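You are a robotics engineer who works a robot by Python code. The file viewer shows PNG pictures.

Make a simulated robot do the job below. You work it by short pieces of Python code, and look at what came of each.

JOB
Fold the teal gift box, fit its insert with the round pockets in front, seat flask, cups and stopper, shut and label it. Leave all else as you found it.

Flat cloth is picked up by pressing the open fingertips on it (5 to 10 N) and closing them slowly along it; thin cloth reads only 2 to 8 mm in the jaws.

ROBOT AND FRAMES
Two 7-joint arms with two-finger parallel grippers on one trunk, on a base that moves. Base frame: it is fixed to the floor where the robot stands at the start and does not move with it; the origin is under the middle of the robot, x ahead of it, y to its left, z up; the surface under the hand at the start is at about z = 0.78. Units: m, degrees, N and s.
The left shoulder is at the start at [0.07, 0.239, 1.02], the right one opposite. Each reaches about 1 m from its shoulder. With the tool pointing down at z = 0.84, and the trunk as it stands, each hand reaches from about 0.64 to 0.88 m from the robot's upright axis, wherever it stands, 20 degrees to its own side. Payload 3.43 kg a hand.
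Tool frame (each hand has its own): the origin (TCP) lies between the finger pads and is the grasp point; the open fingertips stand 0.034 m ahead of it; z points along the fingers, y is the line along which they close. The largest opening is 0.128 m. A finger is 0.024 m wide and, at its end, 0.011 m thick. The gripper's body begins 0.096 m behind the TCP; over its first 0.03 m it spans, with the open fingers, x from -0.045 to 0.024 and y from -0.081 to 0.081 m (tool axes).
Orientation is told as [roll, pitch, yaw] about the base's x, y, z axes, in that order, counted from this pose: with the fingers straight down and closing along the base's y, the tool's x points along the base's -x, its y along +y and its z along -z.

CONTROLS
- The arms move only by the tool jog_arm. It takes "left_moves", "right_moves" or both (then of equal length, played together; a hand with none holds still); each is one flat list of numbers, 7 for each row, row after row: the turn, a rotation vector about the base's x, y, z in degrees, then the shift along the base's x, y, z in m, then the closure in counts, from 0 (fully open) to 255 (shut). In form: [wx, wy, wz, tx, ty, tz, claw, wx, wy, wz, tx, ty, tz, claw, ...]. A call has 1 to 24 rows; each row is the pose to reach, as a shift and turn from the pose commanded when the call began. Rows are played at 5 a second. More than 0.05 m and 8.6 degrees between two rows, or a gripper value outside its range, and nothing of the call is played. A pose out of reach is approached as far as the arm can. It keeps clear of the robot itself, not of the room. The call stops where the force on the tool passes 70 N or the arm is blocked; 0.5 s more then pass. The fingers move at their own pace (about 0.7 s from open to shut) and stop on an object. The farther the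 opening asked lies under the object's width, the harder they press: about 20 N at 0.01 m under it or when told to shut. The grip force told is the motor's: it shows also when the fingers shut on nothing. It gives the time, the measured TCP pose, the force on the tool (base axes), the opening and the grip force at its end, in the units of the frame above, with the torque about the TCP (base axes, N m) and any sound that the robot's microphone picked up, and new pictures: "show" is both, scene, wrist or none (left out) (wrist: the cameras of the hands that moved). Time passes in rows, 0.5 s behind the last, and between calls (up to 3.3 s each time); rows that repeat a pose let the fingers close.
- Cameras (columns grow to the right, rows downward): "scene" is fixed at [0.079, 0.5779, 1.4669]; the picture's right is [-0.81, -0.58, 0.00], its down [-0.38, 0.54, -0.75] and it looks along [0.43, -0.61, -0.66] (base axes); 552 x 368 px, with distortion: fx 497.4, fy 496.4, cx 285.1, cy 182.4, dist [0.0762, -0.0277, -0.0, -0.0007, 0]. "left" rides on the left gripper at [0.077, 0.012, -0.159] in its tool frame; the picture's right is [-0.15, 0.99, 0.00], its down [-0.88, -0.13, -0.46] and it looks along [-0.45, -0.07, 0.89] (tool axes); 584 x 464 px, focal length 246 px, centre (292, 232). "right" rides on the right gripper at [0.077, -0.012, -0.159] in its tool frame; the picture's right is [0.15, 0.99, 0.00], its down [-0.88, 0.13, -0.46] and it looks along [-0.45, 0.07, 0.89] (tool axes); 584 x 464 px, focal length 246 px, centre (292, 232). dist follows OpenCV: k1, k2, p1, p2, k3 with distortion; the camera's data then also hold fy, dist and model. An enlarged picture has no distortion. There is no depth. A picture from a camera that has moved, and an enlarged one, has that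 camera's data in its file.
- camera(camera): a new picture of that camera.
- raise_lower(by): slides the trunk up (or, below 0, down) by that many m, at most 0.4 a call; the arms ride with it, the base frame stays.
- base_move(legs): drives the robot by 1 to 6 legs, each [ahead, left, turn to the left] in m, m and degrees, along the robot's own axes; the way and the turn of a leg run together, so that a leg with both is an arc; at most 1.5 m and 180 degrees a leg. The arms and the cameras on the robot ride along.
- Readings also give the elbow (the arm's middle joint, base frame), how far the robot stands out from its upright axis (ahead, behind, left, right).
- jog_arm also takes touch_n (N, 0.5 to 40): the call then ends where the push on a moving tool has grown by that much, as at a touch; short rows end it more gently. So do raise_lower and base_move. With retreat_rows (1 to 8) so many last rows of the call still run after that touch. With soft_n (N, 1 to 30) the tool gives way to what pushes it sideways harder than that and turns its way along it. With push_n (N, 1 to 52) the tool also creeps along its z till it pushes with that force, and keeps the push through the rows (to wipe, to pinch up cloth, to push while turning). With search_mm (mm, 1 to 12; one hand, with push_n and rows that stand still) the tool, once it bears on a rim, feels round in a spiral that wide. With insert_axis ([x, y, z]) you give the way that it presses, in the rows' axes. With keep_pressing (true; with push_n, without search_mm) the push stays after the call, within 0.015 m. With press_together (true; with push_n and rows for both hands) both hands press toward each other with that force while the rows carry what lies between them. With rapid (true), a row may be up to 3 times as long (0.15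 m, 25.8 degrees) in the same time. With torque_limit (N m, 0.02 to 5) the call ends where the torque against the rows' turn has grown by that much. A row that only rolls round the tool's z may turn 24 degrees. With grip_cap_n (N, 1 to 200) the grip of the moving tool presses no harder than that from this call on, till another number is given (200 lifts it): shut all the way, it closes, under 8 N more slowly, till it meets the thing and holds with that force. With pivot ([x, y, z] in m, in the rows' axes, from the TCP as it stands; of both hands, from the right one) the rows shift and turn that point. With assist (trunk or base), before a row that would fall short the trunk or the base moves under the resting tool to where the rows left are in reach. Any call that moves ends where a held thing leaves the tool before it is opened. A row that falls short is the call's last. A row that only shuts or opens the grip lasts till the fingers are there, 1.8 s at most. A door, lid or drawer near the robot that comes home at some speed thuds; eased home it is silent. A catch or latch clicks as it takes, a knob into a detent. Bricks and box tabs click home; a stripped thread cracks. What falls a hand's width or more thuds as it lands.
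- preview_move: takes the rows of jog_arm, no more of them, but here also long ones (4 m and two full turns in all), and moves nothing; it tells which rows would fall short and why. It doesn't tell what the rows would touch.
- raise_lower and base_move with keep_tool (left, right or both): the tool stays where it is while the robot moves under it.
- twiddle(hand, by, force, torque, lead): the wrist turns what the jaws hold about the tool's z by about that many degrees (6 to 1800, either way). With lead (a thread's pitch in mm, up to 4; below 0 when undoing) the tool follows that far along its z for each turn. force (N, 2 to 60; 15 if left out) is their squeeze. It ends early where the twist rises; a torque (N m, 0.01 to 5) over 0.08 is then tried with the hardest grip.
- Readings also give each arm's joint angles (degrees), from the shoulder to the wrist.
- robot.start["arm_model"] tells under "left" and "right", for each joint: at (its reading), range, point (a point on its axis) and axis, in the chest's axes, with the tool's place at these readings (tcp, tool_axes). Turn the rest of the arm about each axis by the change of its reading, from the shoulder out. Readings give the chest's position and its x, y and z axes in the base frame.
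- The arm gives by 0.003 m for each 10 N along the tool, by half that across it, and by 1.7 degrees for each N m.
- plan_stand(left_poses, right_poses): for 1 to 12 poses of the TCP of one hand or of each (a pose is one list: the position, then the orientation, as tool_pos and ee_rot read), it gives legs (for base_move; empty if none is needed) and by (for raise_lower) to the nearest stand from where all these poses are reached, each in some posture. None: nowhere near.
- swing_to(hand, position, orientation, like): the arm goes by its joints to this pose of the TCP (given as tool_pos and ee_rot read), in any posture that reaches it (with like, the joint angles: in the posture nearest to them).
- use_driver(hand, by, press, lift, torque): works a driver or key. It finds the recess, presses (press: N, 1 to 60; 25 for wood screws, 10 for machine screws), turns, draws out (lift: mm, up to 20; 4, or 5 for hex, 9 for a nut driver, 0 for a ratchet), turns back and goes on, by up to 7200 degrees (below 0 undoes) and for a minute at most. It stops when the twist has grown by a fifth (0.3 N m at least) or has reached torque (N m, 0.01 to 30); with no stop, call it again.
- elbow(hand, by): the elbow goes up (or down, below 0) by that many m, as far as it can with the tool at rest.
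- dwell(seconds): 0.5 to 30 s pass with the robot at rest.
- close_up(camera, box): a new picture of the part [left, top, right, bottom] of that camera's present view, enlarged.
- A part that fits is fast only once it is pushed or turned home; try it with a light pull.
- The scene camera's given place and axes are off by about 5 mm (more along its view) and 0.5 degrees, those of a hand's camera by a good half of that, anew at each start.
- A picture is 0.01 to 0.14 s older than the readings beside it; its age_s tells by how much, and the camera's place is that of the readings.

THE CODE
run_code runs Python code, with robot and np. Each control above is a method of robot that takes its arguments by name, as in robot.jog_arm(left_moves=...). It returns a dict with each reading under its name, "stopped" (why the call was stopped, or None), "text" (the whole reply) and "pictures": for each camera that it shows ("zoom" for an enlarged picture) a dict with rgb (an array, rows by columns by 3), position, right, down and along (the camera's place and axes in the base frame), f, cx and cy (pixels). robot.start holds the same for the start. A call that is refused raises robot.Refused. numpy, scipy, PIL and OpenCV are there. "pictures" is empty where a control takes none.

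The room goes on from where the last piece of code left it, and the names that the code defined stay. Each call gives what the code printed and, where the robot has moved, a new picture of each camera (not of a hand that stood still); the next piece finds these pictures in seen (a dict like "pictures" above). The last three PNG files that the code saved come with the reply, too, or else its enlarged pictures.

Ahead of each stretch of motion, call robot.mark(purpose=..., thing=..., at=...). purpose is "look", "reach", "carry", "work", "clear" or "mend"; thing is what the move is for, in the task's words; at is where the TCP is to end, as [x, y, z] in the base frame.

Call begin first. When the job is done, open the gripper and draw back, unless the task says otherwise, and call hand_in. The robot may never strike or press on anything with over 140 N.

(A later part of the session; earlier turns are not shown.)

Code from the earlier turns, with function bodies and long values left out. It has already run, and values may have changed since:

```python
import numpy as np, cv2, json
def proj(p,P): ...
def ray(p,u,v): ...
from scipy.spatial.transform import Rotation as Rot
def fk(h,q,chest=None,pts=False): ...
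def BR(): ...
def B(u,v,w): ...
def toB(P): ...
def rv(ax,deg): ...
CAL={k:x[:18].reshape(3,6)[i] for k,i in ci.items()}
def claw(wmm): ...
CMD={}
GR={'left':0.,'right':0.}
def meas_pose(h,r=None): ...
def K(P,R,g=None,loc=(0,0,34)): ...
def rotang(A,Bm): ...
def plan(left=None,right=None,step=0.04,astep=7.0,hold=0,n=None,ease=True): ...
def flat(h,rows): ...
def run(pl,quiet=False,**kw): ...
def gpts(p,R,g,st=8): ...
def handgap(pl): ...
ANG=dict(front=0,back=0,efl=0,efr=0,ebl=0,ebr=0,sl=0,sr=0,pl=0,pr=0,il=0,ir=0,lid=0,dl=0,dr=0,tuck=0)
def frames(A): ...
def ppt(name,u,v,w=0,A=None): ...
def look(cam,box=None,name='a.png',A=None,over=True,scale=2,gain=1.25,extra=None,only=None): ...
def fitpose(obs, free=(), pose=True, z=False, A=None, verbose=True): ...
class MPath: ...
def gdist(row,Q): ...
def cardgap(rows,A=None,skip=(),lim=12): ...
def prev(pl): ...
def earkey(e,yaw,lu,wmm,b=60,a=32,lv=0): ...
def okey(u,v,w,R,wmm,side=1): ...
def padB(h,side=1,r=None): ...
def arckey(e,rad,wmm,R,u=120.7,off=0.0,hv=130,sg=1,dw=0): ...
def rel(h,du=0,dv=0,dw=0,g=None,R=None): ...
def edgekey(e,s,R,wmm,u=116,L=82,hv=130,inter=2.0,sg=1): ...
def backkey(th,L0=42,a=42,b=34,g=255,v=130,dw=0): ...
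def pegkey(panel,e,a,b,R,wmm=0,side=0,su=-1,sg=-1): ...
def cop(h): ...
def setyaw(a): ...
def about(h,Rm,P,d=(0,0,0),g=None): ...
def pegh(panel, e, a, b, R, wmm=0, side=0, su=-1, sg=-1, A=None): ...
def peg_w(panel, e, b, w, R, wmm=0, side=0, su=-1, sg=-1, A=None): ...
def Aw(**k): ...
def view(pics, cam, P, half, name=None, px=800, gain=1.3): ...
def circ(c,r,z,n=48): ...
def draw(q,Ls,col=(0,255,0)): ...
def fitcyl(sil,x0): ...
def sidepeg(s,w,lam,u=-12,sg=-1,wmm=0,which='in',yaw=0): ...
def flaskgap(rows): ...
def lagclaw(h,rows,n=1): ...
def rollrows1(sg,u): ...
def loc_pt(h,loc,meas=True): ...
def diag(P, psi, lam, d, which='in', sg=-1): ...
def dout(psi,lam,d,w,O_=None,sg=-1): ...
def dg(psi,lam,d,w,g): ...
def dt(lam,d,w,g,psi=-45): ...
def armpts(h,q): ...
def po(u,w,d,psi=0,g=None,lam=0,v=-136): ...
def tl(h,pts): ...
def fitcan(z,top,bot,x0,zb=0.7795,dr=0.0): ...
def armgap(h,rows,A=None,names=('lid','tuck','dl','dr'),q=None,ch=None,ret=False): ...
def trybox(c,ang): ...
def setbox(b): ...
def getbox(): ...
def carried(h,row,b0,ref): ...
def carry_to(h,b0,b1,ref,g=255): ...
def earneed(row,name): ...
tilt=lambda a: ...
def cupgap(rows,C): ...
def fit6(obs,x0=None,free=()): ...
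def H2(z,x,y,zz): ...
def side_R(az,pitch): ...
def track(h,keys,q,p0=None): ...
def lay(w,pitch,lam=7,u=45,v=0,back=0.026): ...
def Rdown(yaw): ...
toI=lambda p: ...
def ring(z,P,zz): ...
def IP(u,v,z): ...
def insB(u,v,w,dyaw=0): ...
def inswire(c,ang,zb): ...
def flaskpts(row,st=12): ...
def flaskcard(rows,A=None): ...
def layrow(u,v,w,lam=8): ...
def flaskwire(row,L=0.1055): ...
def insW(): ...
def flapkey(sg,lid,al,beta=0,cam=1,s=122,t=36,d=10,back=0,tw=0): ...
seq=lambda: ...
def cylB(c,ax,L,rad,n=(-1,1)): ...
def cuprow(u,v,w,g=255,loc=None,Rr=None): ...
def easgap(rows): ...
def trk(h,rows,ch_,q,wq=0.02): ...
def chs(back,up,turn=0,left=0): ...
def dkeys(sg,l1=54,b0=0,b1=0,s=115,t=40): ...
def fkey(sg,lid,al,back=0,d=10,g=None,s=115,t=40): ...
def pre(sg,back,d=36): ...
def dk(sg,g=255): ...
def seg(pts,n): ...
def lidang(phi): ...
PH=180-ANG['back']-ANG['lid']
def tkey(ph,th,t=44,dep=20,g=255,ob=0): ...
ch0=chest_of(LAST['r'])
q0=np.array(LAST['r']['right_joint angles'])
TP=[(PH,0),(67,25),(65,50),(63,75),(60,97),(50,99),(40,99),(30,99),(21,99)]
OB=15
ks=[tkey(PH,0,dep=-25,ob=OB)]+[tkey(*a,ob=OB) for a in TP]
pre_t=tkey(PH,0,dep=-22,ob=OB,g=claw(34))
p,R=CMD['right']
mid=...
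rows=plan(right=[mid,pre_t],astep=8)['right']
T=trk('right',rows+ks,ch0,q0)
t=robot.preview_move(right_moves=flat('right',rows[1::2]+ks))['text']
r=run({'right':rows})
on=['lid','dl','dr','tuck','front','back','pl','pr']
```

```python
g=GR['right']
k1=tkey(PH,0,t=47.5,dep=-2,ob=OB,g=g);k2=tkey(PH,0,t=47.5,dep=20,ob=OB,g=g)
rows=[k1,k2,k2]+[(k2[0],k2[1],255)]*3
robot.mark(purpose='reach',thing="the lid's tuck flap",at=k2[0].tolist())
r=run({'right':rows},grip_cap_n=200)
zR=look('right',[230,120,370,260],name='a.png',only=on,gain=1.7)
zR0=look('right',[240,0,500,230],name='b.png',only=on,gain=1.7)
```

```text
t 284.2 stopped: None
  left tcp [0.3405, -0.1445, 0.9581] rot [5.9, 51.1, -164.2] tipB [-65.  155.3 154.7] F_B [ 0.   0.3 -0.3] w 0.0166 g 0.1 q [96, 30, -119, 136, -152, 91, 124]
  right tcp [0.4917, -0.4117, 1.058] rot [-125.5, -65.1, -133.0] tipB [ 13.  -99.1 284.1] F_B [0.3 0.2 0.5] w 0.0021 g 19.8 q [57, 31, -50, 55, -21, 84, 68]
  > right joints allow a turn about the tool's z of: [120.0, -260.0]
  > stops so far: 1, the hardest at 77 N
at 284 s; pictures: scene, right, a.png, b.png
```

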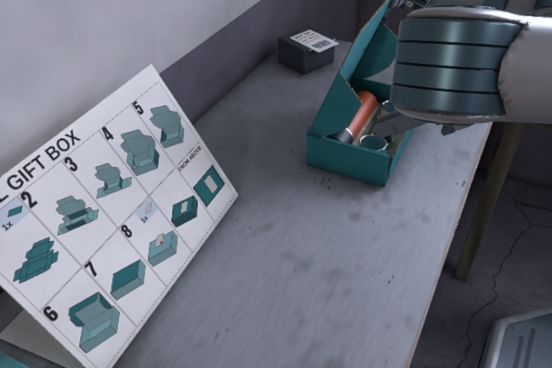

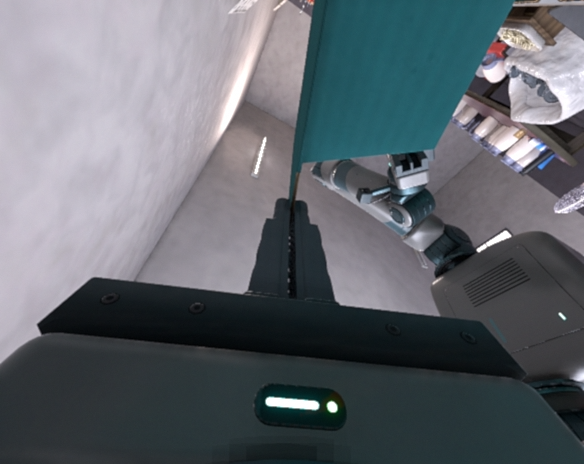

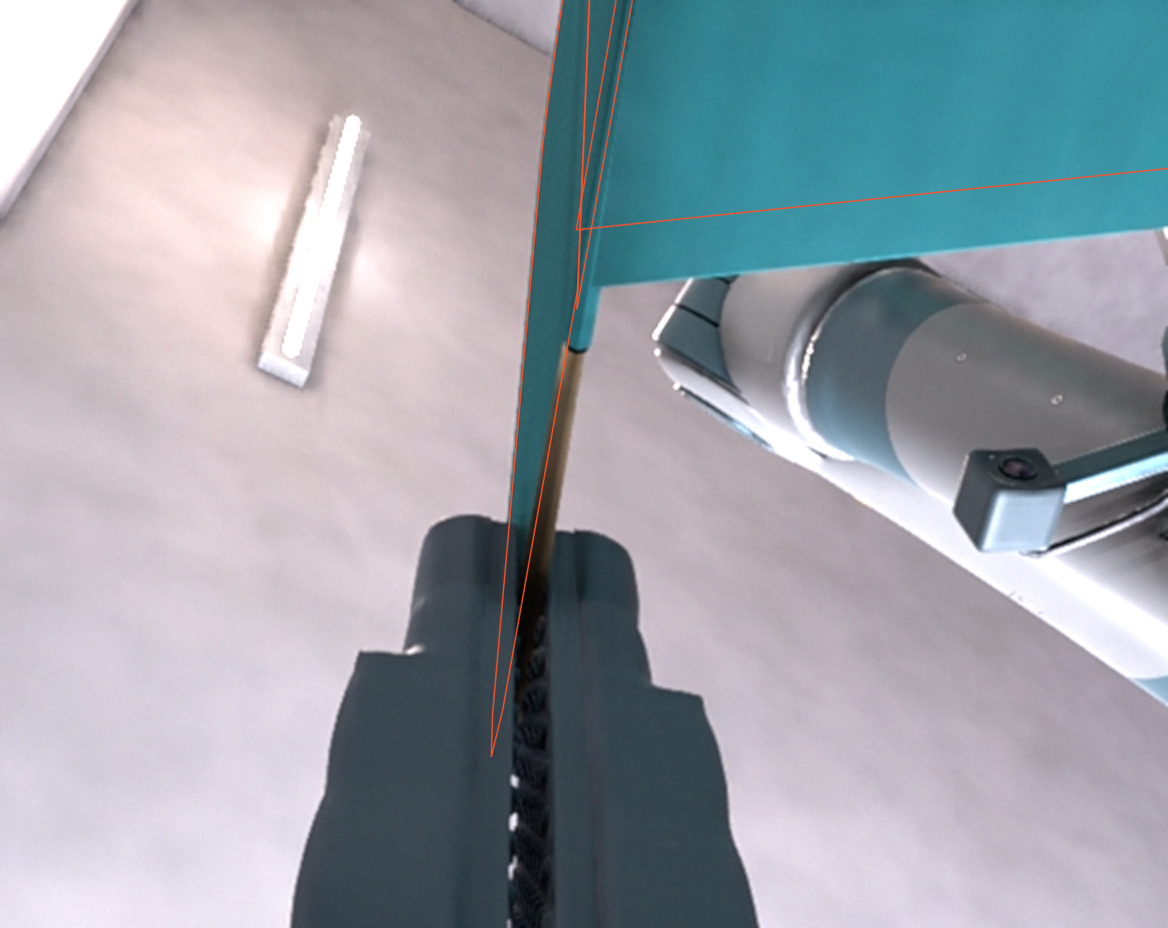

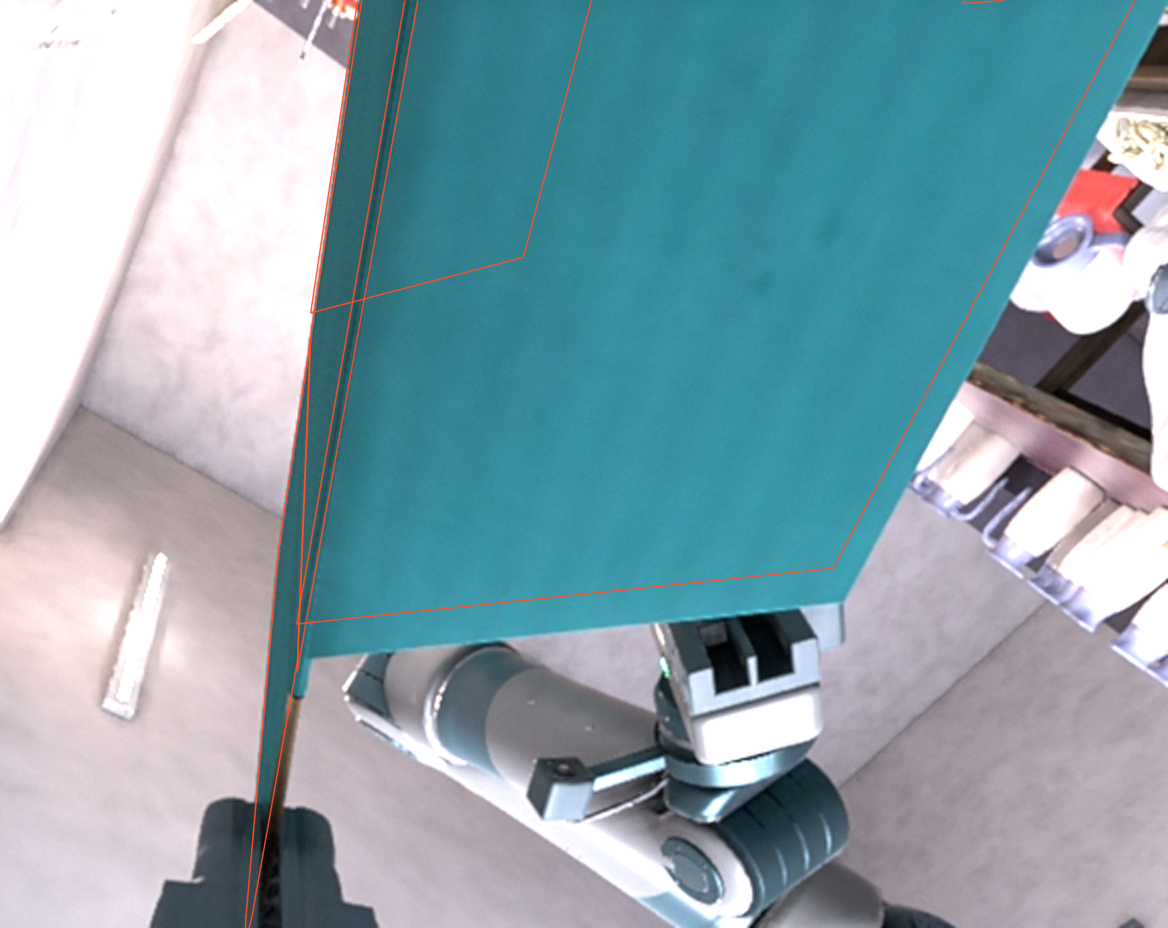

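```python
p,R=meas_pose('right')
for L_ in [(12,1,34),(12,12,34),(12,-1,34),(12,-12,34),(13,18,-6),(13,-18,-6)]:
    print(L_,(proj(zR,p+R@np.array(L_)/1000)[0]*2).round())
print(R.T@(np.array(zR['position'])-p),R.T@np.array(zR['along']),CAL['right'])
# lid corner's ray, cut with planes of different v, in tool axes
for v in (-120,-122,-125):
    d=ray(zR,578/2,348/2);o=np.array(zR['position']);s=(v-toB(o)[1])/((d@BR())[1]*1000);X=o+s*d
    L_=R.T@(X-p)*1000;dt=R.T@(BR()@frames(ANG)['tuck'][:3,0]);ev=R.T@BR()[:,1]
    # finger's middle line where it crosses the flap's plane
    zc=(L_@ev)/ev[2];print(v,L_.round(1),'t of the finger there',round((np.array([0,0,zc])-L_)@dt,1))
```

```text
(12, 1, 34) [532. 508.]
(12, 12, 34) [620. 521.]
(12, -1, 34) [515. 506.]
(12, -12, 34) [426. 493.]
(13, 18, -6) [701. 650.]
(13, -18, -6) [345. 602.]
[ 0.07560335 -0.00889056 -0.15693526] [-0.44592986  0.06799282  0.89248457] [ 1.77201233e-03  4.51780095e-05  2.00493116e-03  5.95163329e-03
  3.91797903e-04 -9.96699141e-04]
-120 [39.5  1.4  1.8] t of the finger there 40.9
-122 [40.   1.2 -0.4] t of the finger there 41.4
-125 [40.7  1.  -3.7] t of the finger there 42.2
at 284 s; pictures: none, as the robot has not moved
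```

```python
S2=seg([(PH,0),(69,25),(67,50),(63,75),(58,97)],18)
rows=[tkey(ph,th,t=47.5-3*th/97,ob=OB) for ph,th in S2]
print(max(rotang(a[1],b[1]) for a,b in zip(rows[:-1],rows[1:])),handgap({'right':rows}))
for (ph,th),row in list(zip(S2,rows))[3::2]: cardgap([row],A=Aw(lid=lidang(ph),tuck=th,dl=86,dr=86),skip=('tuck',),lim=15)
robot.mark(purpose='work',thing="fold the lid's tuck flap",at=rows[-1][0].tolist())
r=run({'right':rows},touch_n=12);print(r['right_elbow'],r['right_wrist_torque'])
ANG.update(lid=lidang(58),tuck=97,dl=86,dr=86)
zL=look('left',[280,0,584,280],name='b.png',only=on,gain=1.6)
zR=look('right',[130,40,500,330],name='a.png',only=on,gain=1.7)
zS=look('scene',[290,0,440,150],name='c.png',only=on,gain=1.5)
```

```text
6.514478900219676 [230, 227, 223, 220, 217, 215, 213, 212, 211, 211, 210, 209, 208, 209, 209, 211, 213, 214]
  row 0 {'dr': 11}
  row 0 {'dr': 7}
  row 0 {'dr': 1}
t 289.0 stopped: stopped in row 18 (right hand): the force on the tool changed by as much as was asked; the commanded pose now lies on the row's line, as far along as the tool got
  left tcp [0.3404, -0.1444, 0.9581] rot [5.9, 51.1, -164.2] tipB [-65.1 155.4 154.7] F_B [-0.4 -0.6  0. ] w 0.0166 g 0.0 q [96, 30, -119, 136, -152, 91, 124]
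  right tcp [0.4434, -0.4195, 0.9863] rot [-80.8, 31.7, -154.0] tipB [-40.  -99.2 199.5] F_B [1.5 1.7 1. ] w 0.002 g 19.8 q [52, 31, -39, 63, -49, 92, -25]
  > right joints allow a turn about the tool's z of: [240.0, -150.0]
  > stops so far: 1, the hardest at 77 N
  > stopped in row 18 (right hand): the force on the tool changed by as much as was asked; the commanded pose now lies on the row's line, as far along as the tool got
[0.2033, -0.7288, 0.9983] [0.01, 0.17, -0.24]
at 289 s; pictures: scene, right, b.png, a.png, c.png
```

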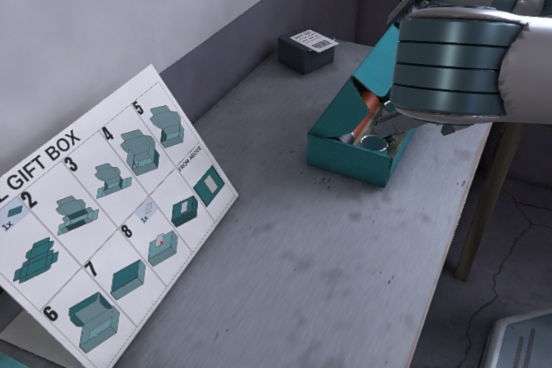

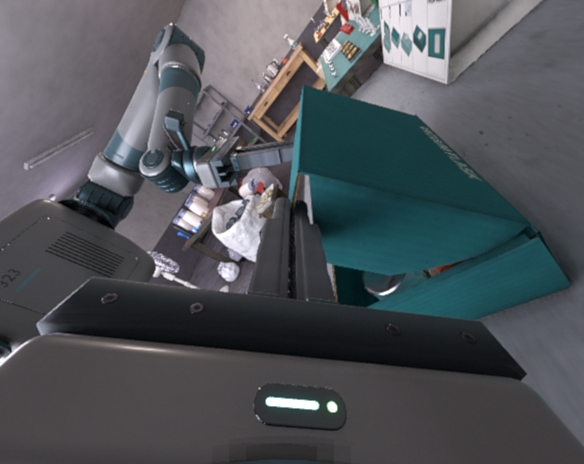

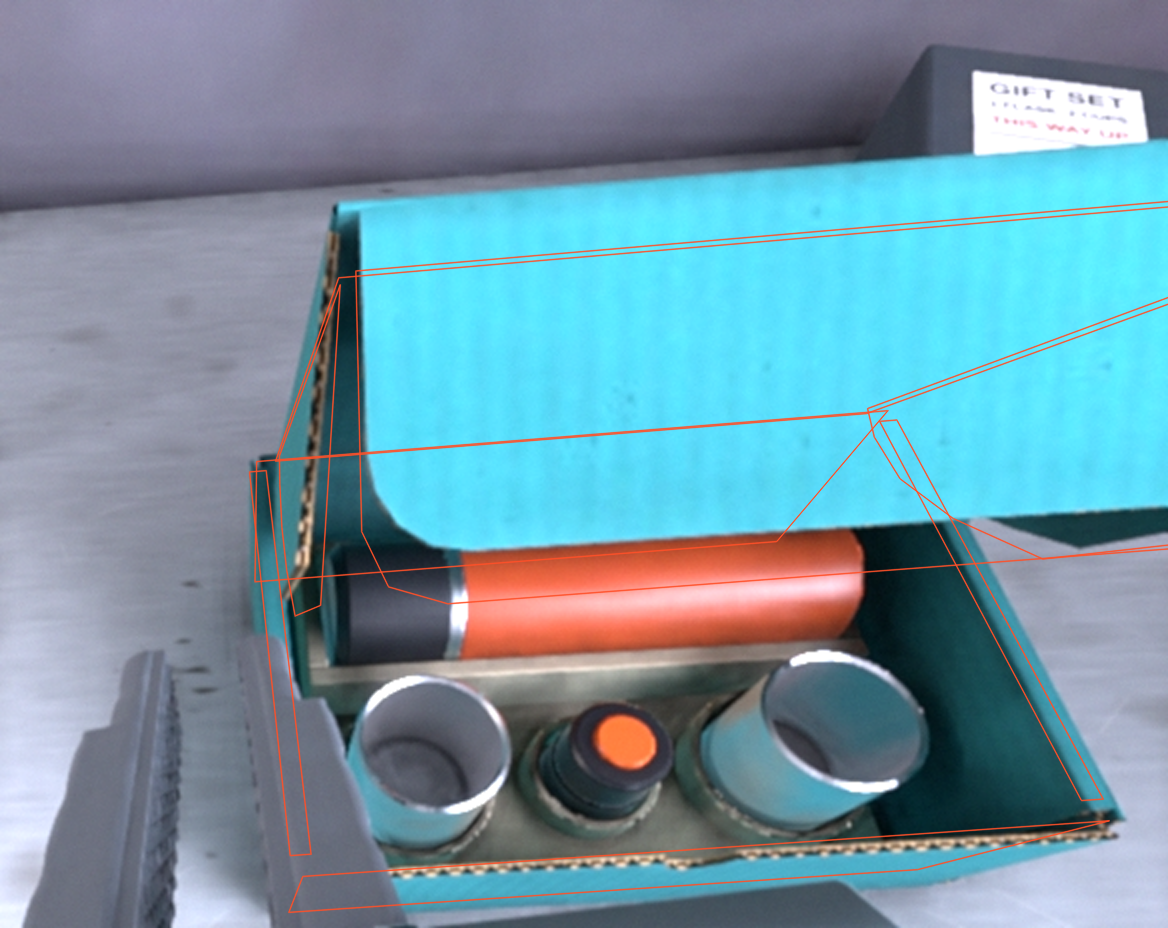

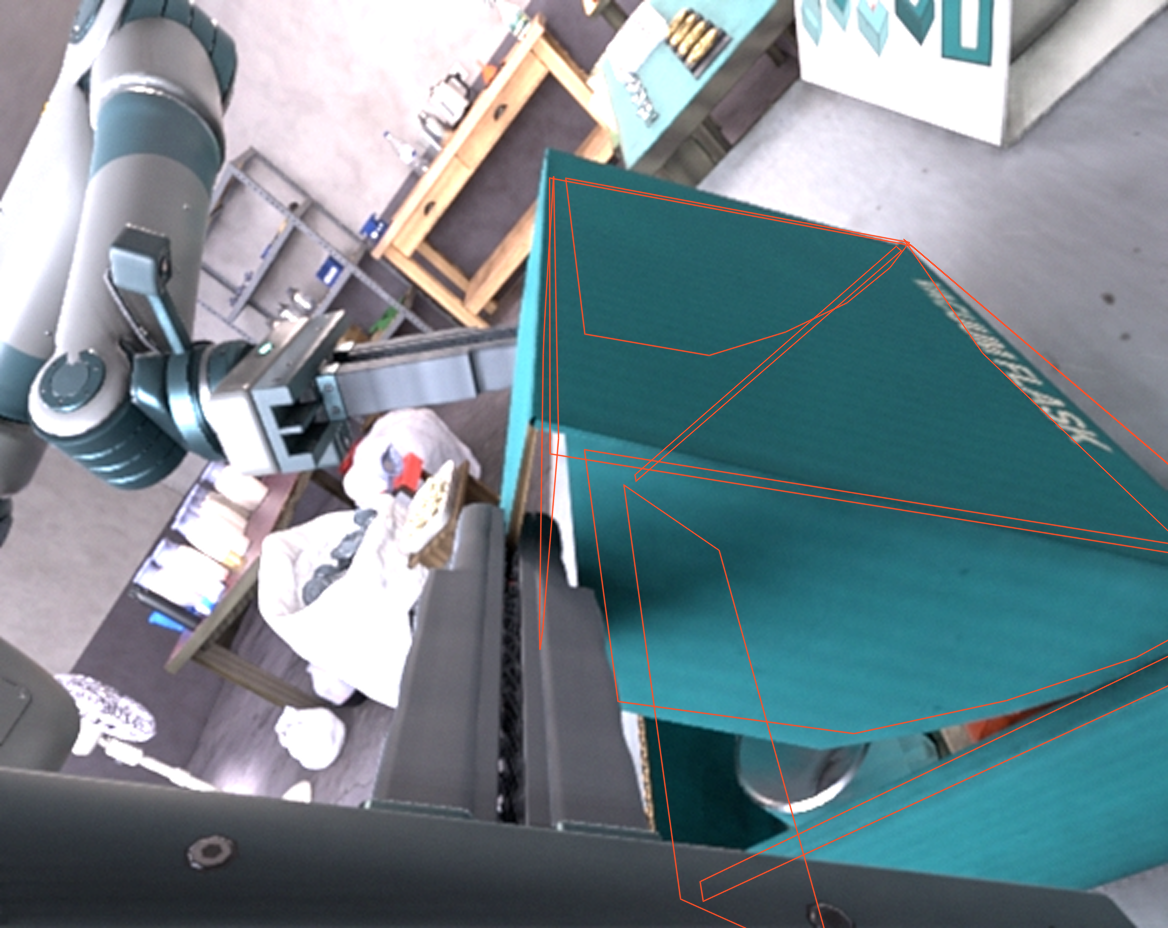

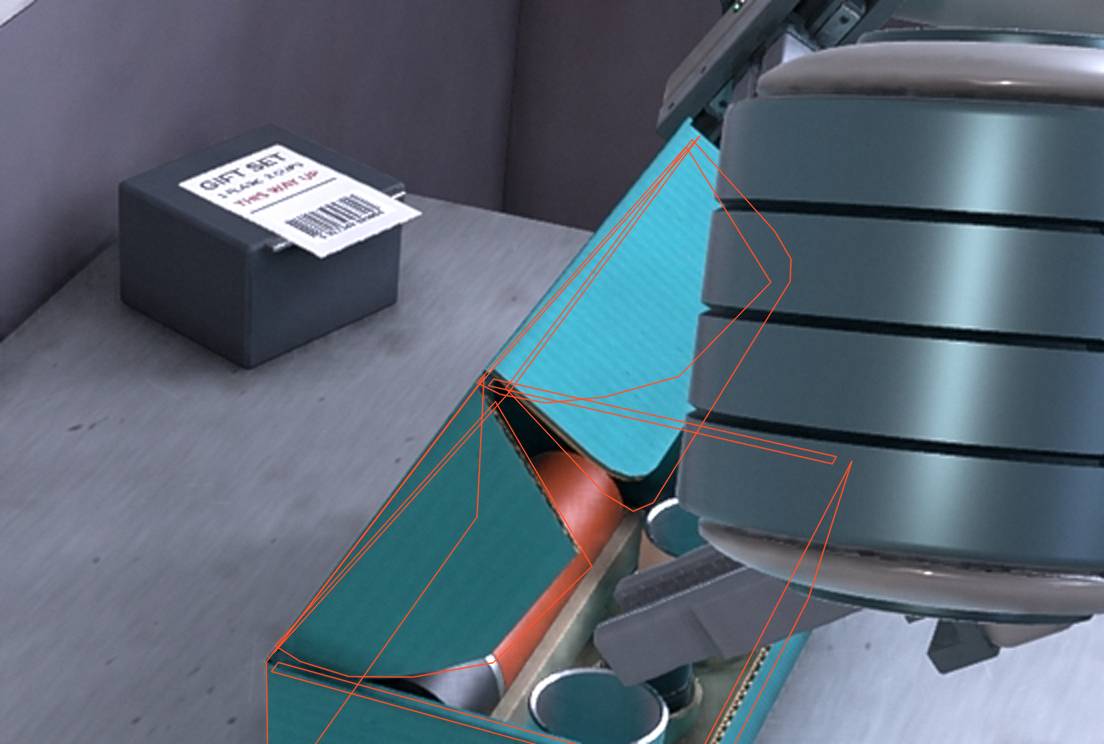

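```python
z1=look('right',[370,200,584,330],name='a.png',over=False,gain=2.0)
z2=look('left',[285,100,375,200],name='b.png',over=False,gain=1.8)
z3=look('scene',[298,112,358,152],name='c.png',over=False,gain=1.8)
```

```text
at 289 s; pictures: a.png, b.png, c.png
```

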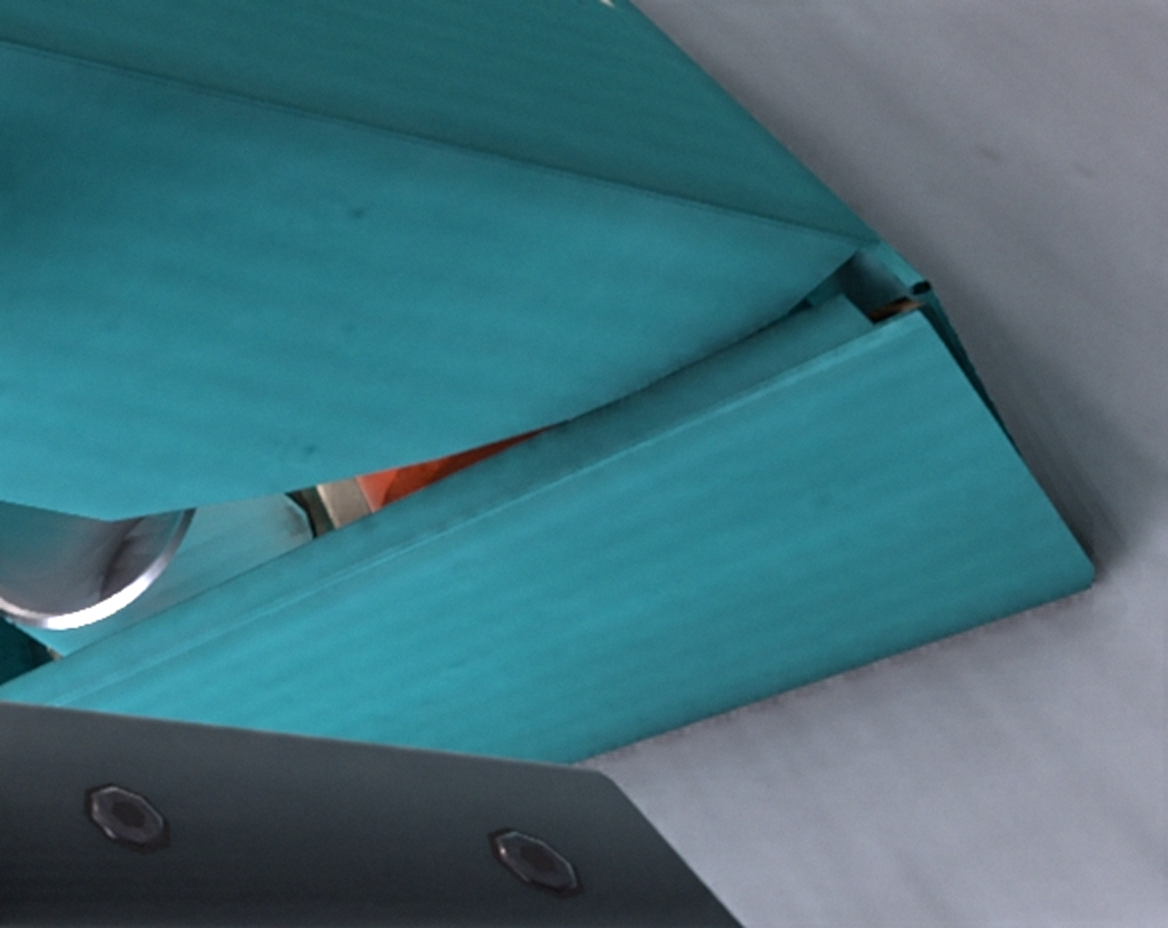

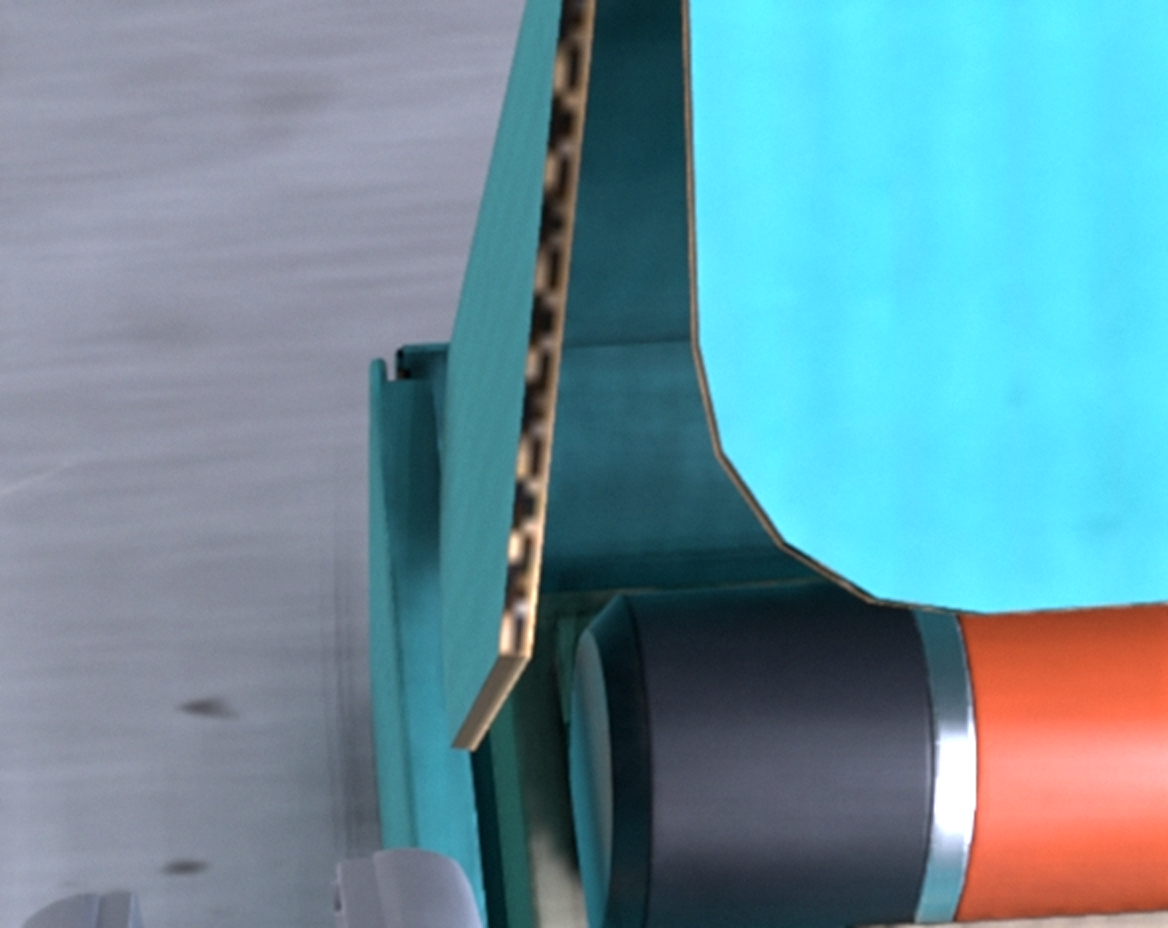

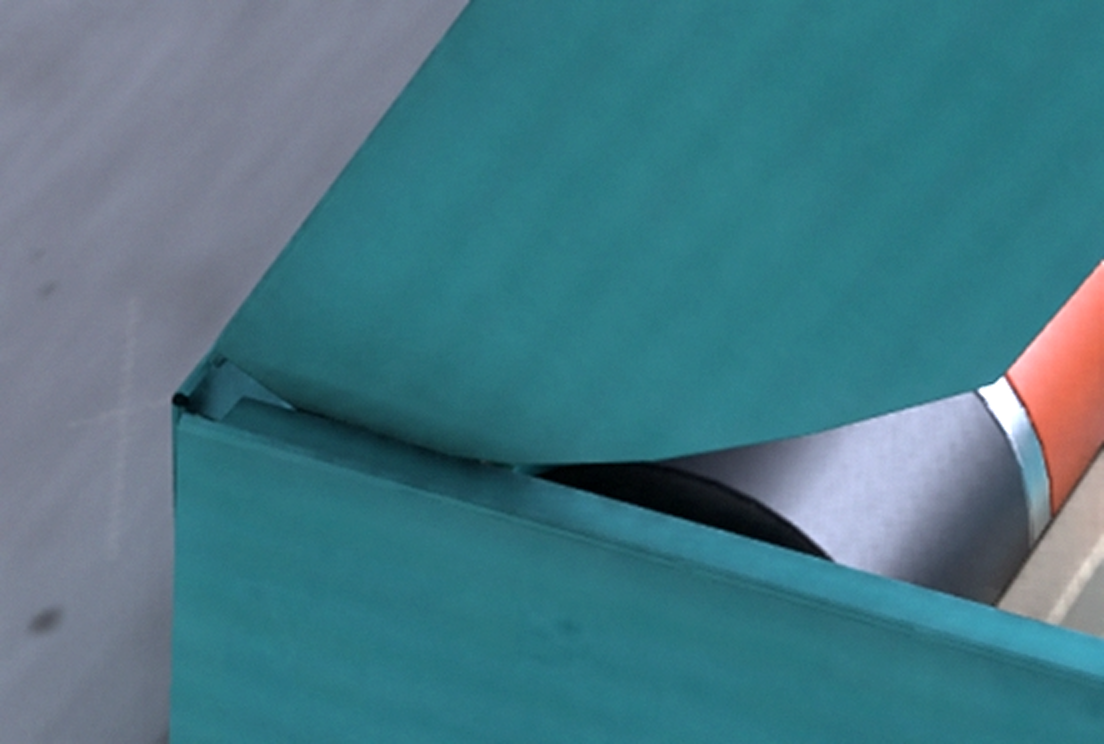

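```python
obs=[(z1,921,288,'back',164.6,-130,-1.5),(z1,920,313,'sr',88,-211.5,-2.6),(z1,1093,583,'sr',88,-133.3,-2.6),(z1,110,519,'dr',238,-190.5,-2.6),
(zR,535,422,'lid',334,-122,-1.5),(zR,547,150,'lid',334,122,-2.6),
(z2,400,352,'back',164.6,130,-1.5),(z2,377,362,'sl',88,211.5,-1.3),(z2,513,655,'dl',303,190.5,-1.3),(z2,463,748,'dl',238,190.5,-1.3),(z2,695,345,'tuck',388,118,-2),(z2,780,543,'tuck',400.7,112.7,-2),(z2,985,613,'tuck',406,100,-2),
(zL,335,206,'lid',334,122,-1.5),(zL,1115,837,'front',-164.6,-130,-1.3),(zL,1124,818,'sr',-88,-211.5,-1.3),(zL,1080,547,'dr',238,-190.5,0),
(z3,180,401,'back',164.6,130,-1.5),(z3,1000,378,'dl',238,190.5,-2.6),(zS,487,372,'lid',334,122,-1.5),(zS,578,555,'dl',303,190.5,-1.3),(zS,690,118,'lid',334,-122,-2.6)]
ANG.update(lid=lidang(62),tuck=92)
fr=('lid','back','front','dl','dr','tuck')
x=fit6(obs,free=fr)
fitpose(obs,free=fr);print('phi',180-ANG['back']-ANG['lid'],ppt('lid',164.6,0,-1.5),ppt('front',-164.6,0,0))
p,R=meas_pose('right');T=frames(ANG)['tuck'];Ti=np.linalg.inv(T)
print('tip in tuck frame',(Ti@np.r_[toB(p+R[:,2]*0.034),1])[:3]-[334,0,0]);print((Ti[:3,:3]@BR().T@R).round(3))
cardgap([(p,R,claw(2.2))],skip=('tuck',))
z4=look('right',[270,150,370,290],name='a.png',over=False,gain=2.0)
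```

```text
[ 4.495e+02 -2.832e+02  7.849e+02  1.000e-01  8.000e-01  7.700e+00
  3.140e+01  8.780e+01  8.690e+01  8.400e+01  8.210e+01  8.160e+01] [-0.4 -1.2  1.2 -0.7  1.1 -0.9  1.5 -0.5 -0.2 -0.6  1.5 -2.4 -0.9  0.6
 -0.5  0.4 -0.3  1.4 -0.7  1.3  0.7  1.7  0.7 -0.7 -1.  -1.3 -0.3  1.7
  1.2 -0.6  0.5  3.1  0.4  3.2 -0.3 -1.3 -1.1 -0.2 -0.2 -0.5  0.7 -2.3
  1.  -0.2]
box [ 0.4501 -0.2841  0.7822] 7.78 {'lid': np.float64(30.1), 'back': np.float64(87.7), 'front': np.float64(87.2), 'dl': np.float64(83.6), 'dr': np.float64(82.6), 'tuck': np.float64(82.5)} res mm [ 0.2 -0.   1.7  0.6  2.9  0.1  1.7 -0.2  0.9 -0.8  2.8 -2.3 -0.2  2.3
  0.2  2.1 -0.2  1.4 -0.4  1.9  1.   1.9  0.9 -0.6 -0.9 -1.3 -0.   2.2
 -1.3  0.6 -1.9  4.7  0.2  3.4  0.4 -0.1 -0.9  0.4 -0.9 -0.1  0.3 -2.
 -0.  -0.2]
phi 62.1704417106244 [89.44149948  0.         76.73695406] [-88.65537694   0.          76.77893842]
tip in tuck frame [  49.83838653 -100.48407023    8.8782077 ]
[[-0.94  -0.217  0.262]
 [ 0.266  0.01   0.964]
 [-0.211  0.976  0.048]]
  row 0 {'dr': 2}
at 289 s; pictures: a.png
```

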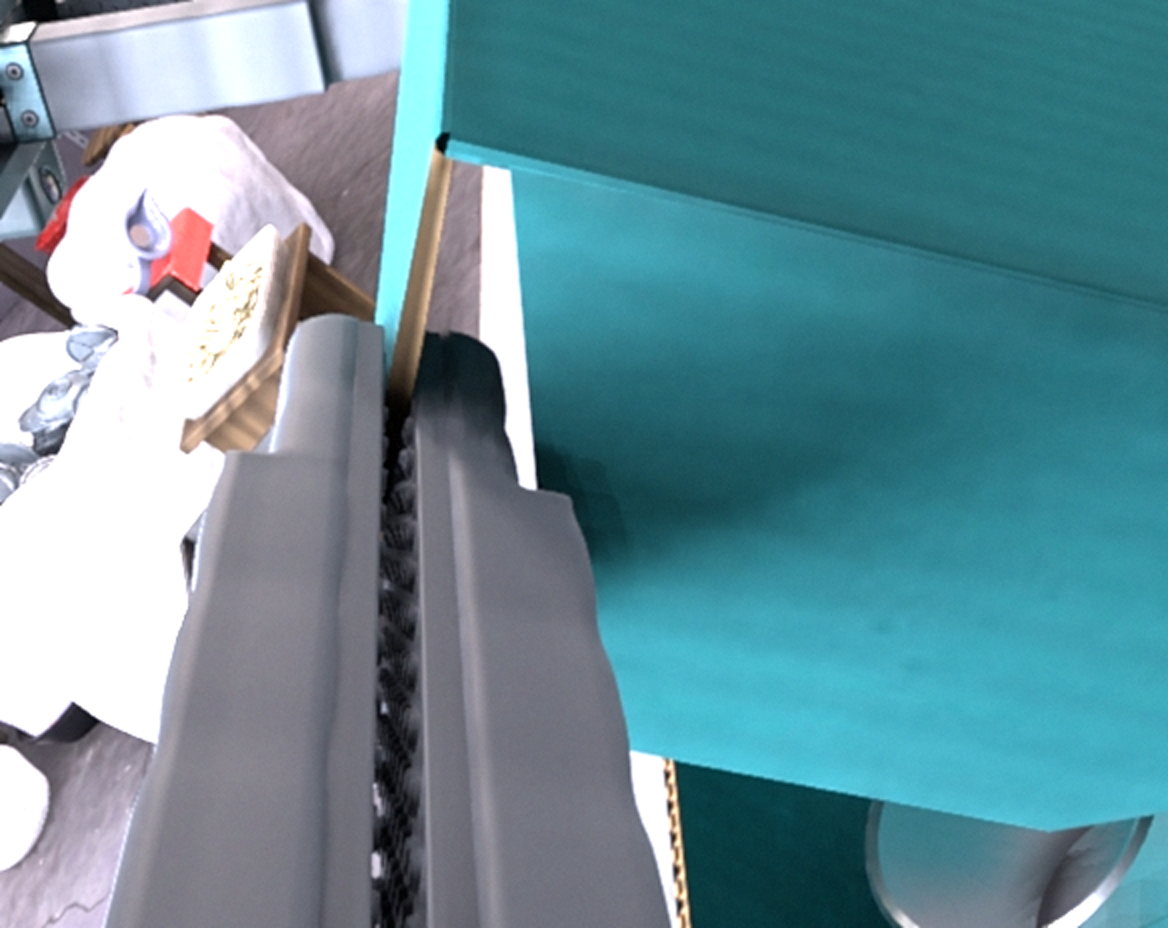

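```python
ANG.update(tuck=95)
Hn=ppt('lid',164.6,0,-1.5)
rows=[about('right',rv('v',-a),Hn) for a in (1.5,3,5,7)]
robot.mark(purpose='work',thing='lower the lid by its tuck flap',at=rows[-1][0].tolist())
r=run({'right':rows},touch_n=8);print(r['right_elbow'],r['right_wrist_torque'])
ANG.update(lid=ANG['lid']+7,dl=87,dr=87)
z1=look('right',[370,200,584,330],name='a.png',only=on,gain=2.0)
zL=look('left',[280,0,584,280],name='b.png',only=on,gain=1.6)
```

```text
t 290.1 stopped: stopped in row 3 (right hand): the force on the tool changed by as much as was asked; the commanded pose now lies on the row's line, as far along as the tool got
  left tcp [0.3409, -0.1444, 0.9578] rot [5.8, 51.0, -164.2] tipB [-62.8 153.5 154.3] F_B [ 0.3  0.1 -0.7] w 0.0166 g 0.0 q [96, 30, -119, 136, -152, 91, 124]
  right tcp [0.4411, -0.4194, 0.9858] rot [-80.3, 33.3, -153.8] tipB [ -34.8 -100.1  198.8] F_B [ 1.2 -0.2  2. ] w 0.002 g 21.1 q [52, 31, -39, 64, -50, 91, -26]
  > right joints allow a turn about the tool's z of: [240.0, -150.0]
  > stops so far: 1, the hardest at 77 N
  > stopped in row 3 (right hand): the force on the tool changed by as much as was asked; the commanded pose now lies on the row's line, as far along as the tool got
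[0.2005, -0.7337, 0.9994] [-0.06, 0.14, -0.09]
at 290 s; pictures: scene, a.png, b.png
```

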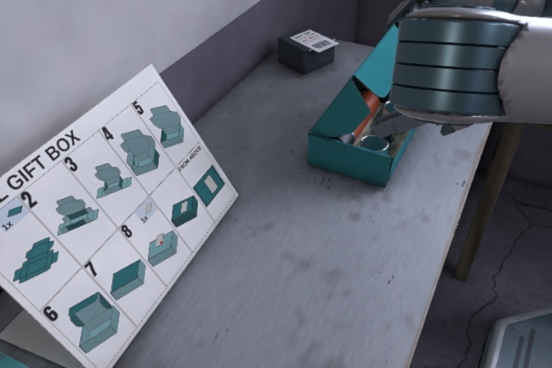

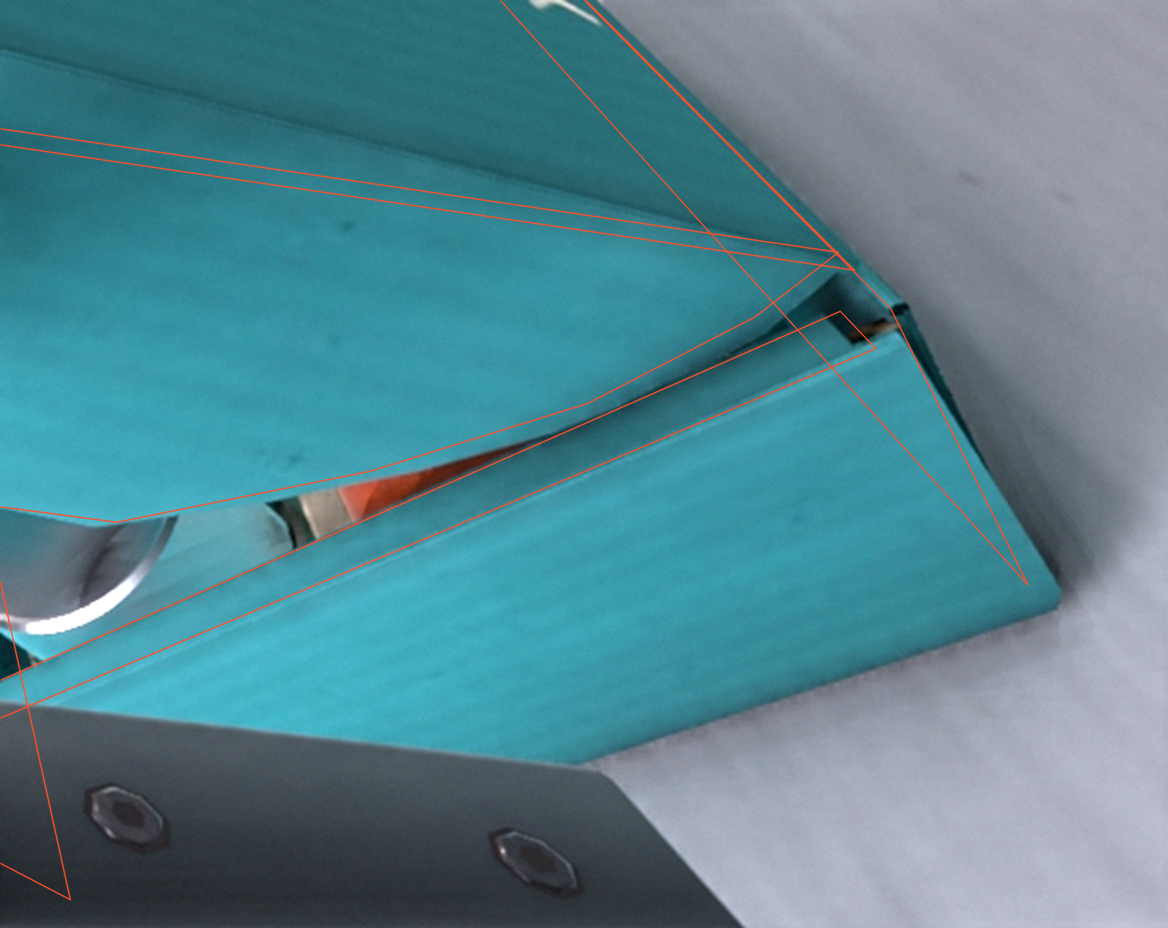

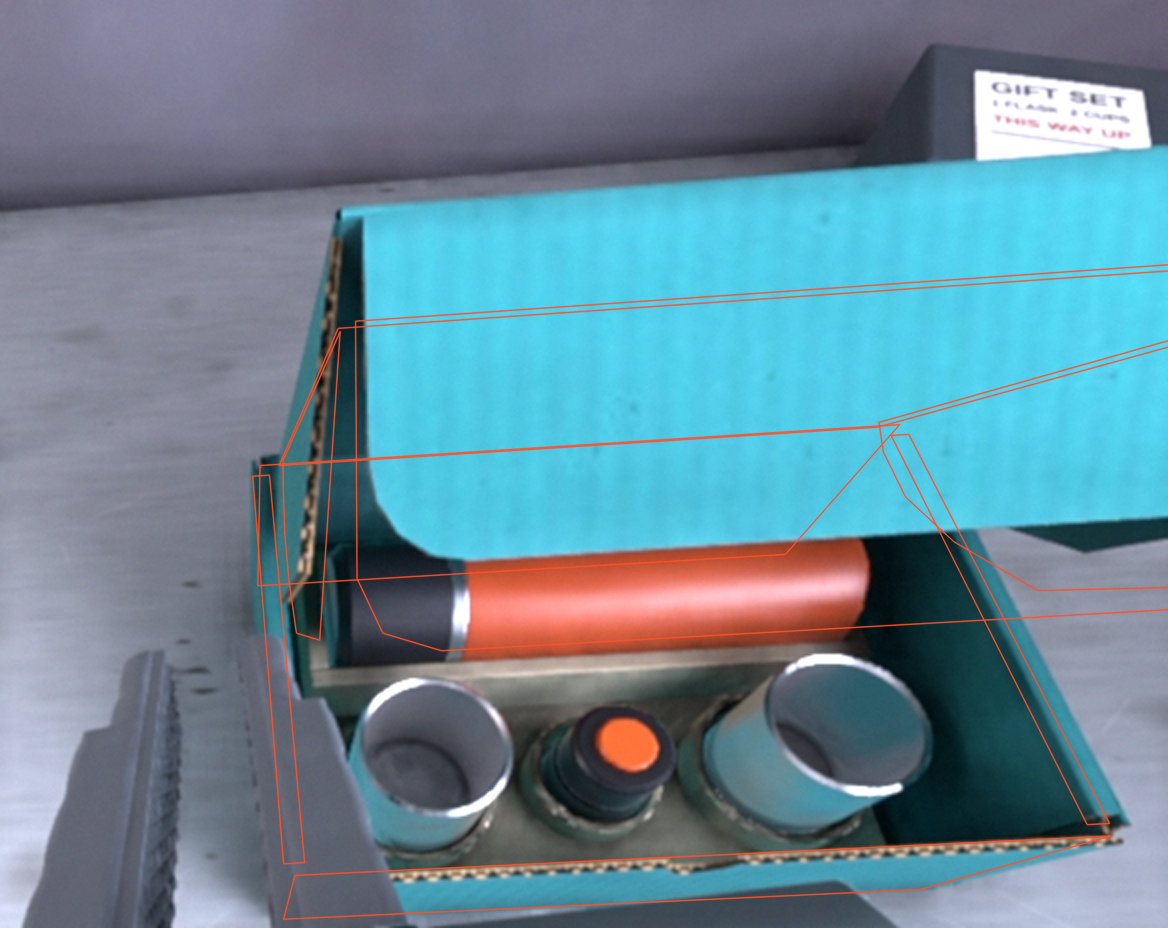

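```python
ANG.update(lid=lidang(62),dl=83,dr=83,tuck=95)
zS=look('scene',[290,0,440,150],name='c.png',over=False,gain=1.5)
zR=look('right',[130,40,584,330],name='a.png',over=False,gain=1.7)
obs=[(z1,900,310,'back',164.6,-130,-1.5),(z1,898,334,'sr',88,-211.5,-2.6),(z1,1060,605,'sr',88,-133.3,-2.6),(z1,103,526,'dr',238,-190.5,-2.6),
(zL,339,211,'lid',334,122,-1.5),(zL,1120,841,'front',-164.6,-130,-1.3),(zL,1129,824,'sr',-88,-211.5,-1.3),(zL,1086,551,'dr',238,-190.5,0),(zL,254,462,'sl',88,211.5,-1.3),(zL,289,600,'dl',238,190.5,-1.3),(zL,303,576,'dl',303,190.5,-1.3)]
fitpose(obs,free=('lid','front','dl','dr'));PH=180-ANG['back']-ANG['lid'];print(PH)
```

```text
box [ 0.4495 -0.2849  0.7822] 7.88 {'lid': np.float64(29.7), 'front': np.float64(86.9), 'dl': np.float64(84.3), 'dr': np.float64(82.2)} res mm [ 0.4 -0.3  2.   0.5  2.3  0.1  0.4 -0.9 -0.2  0.2 -1.1  0.5 -1.9  3.5
  0.8  1.8  0.   2.4 -0.9  1.7  0.9 -1.5]
62.639882598838
at 290 s; pictures: c.png, a.png
```

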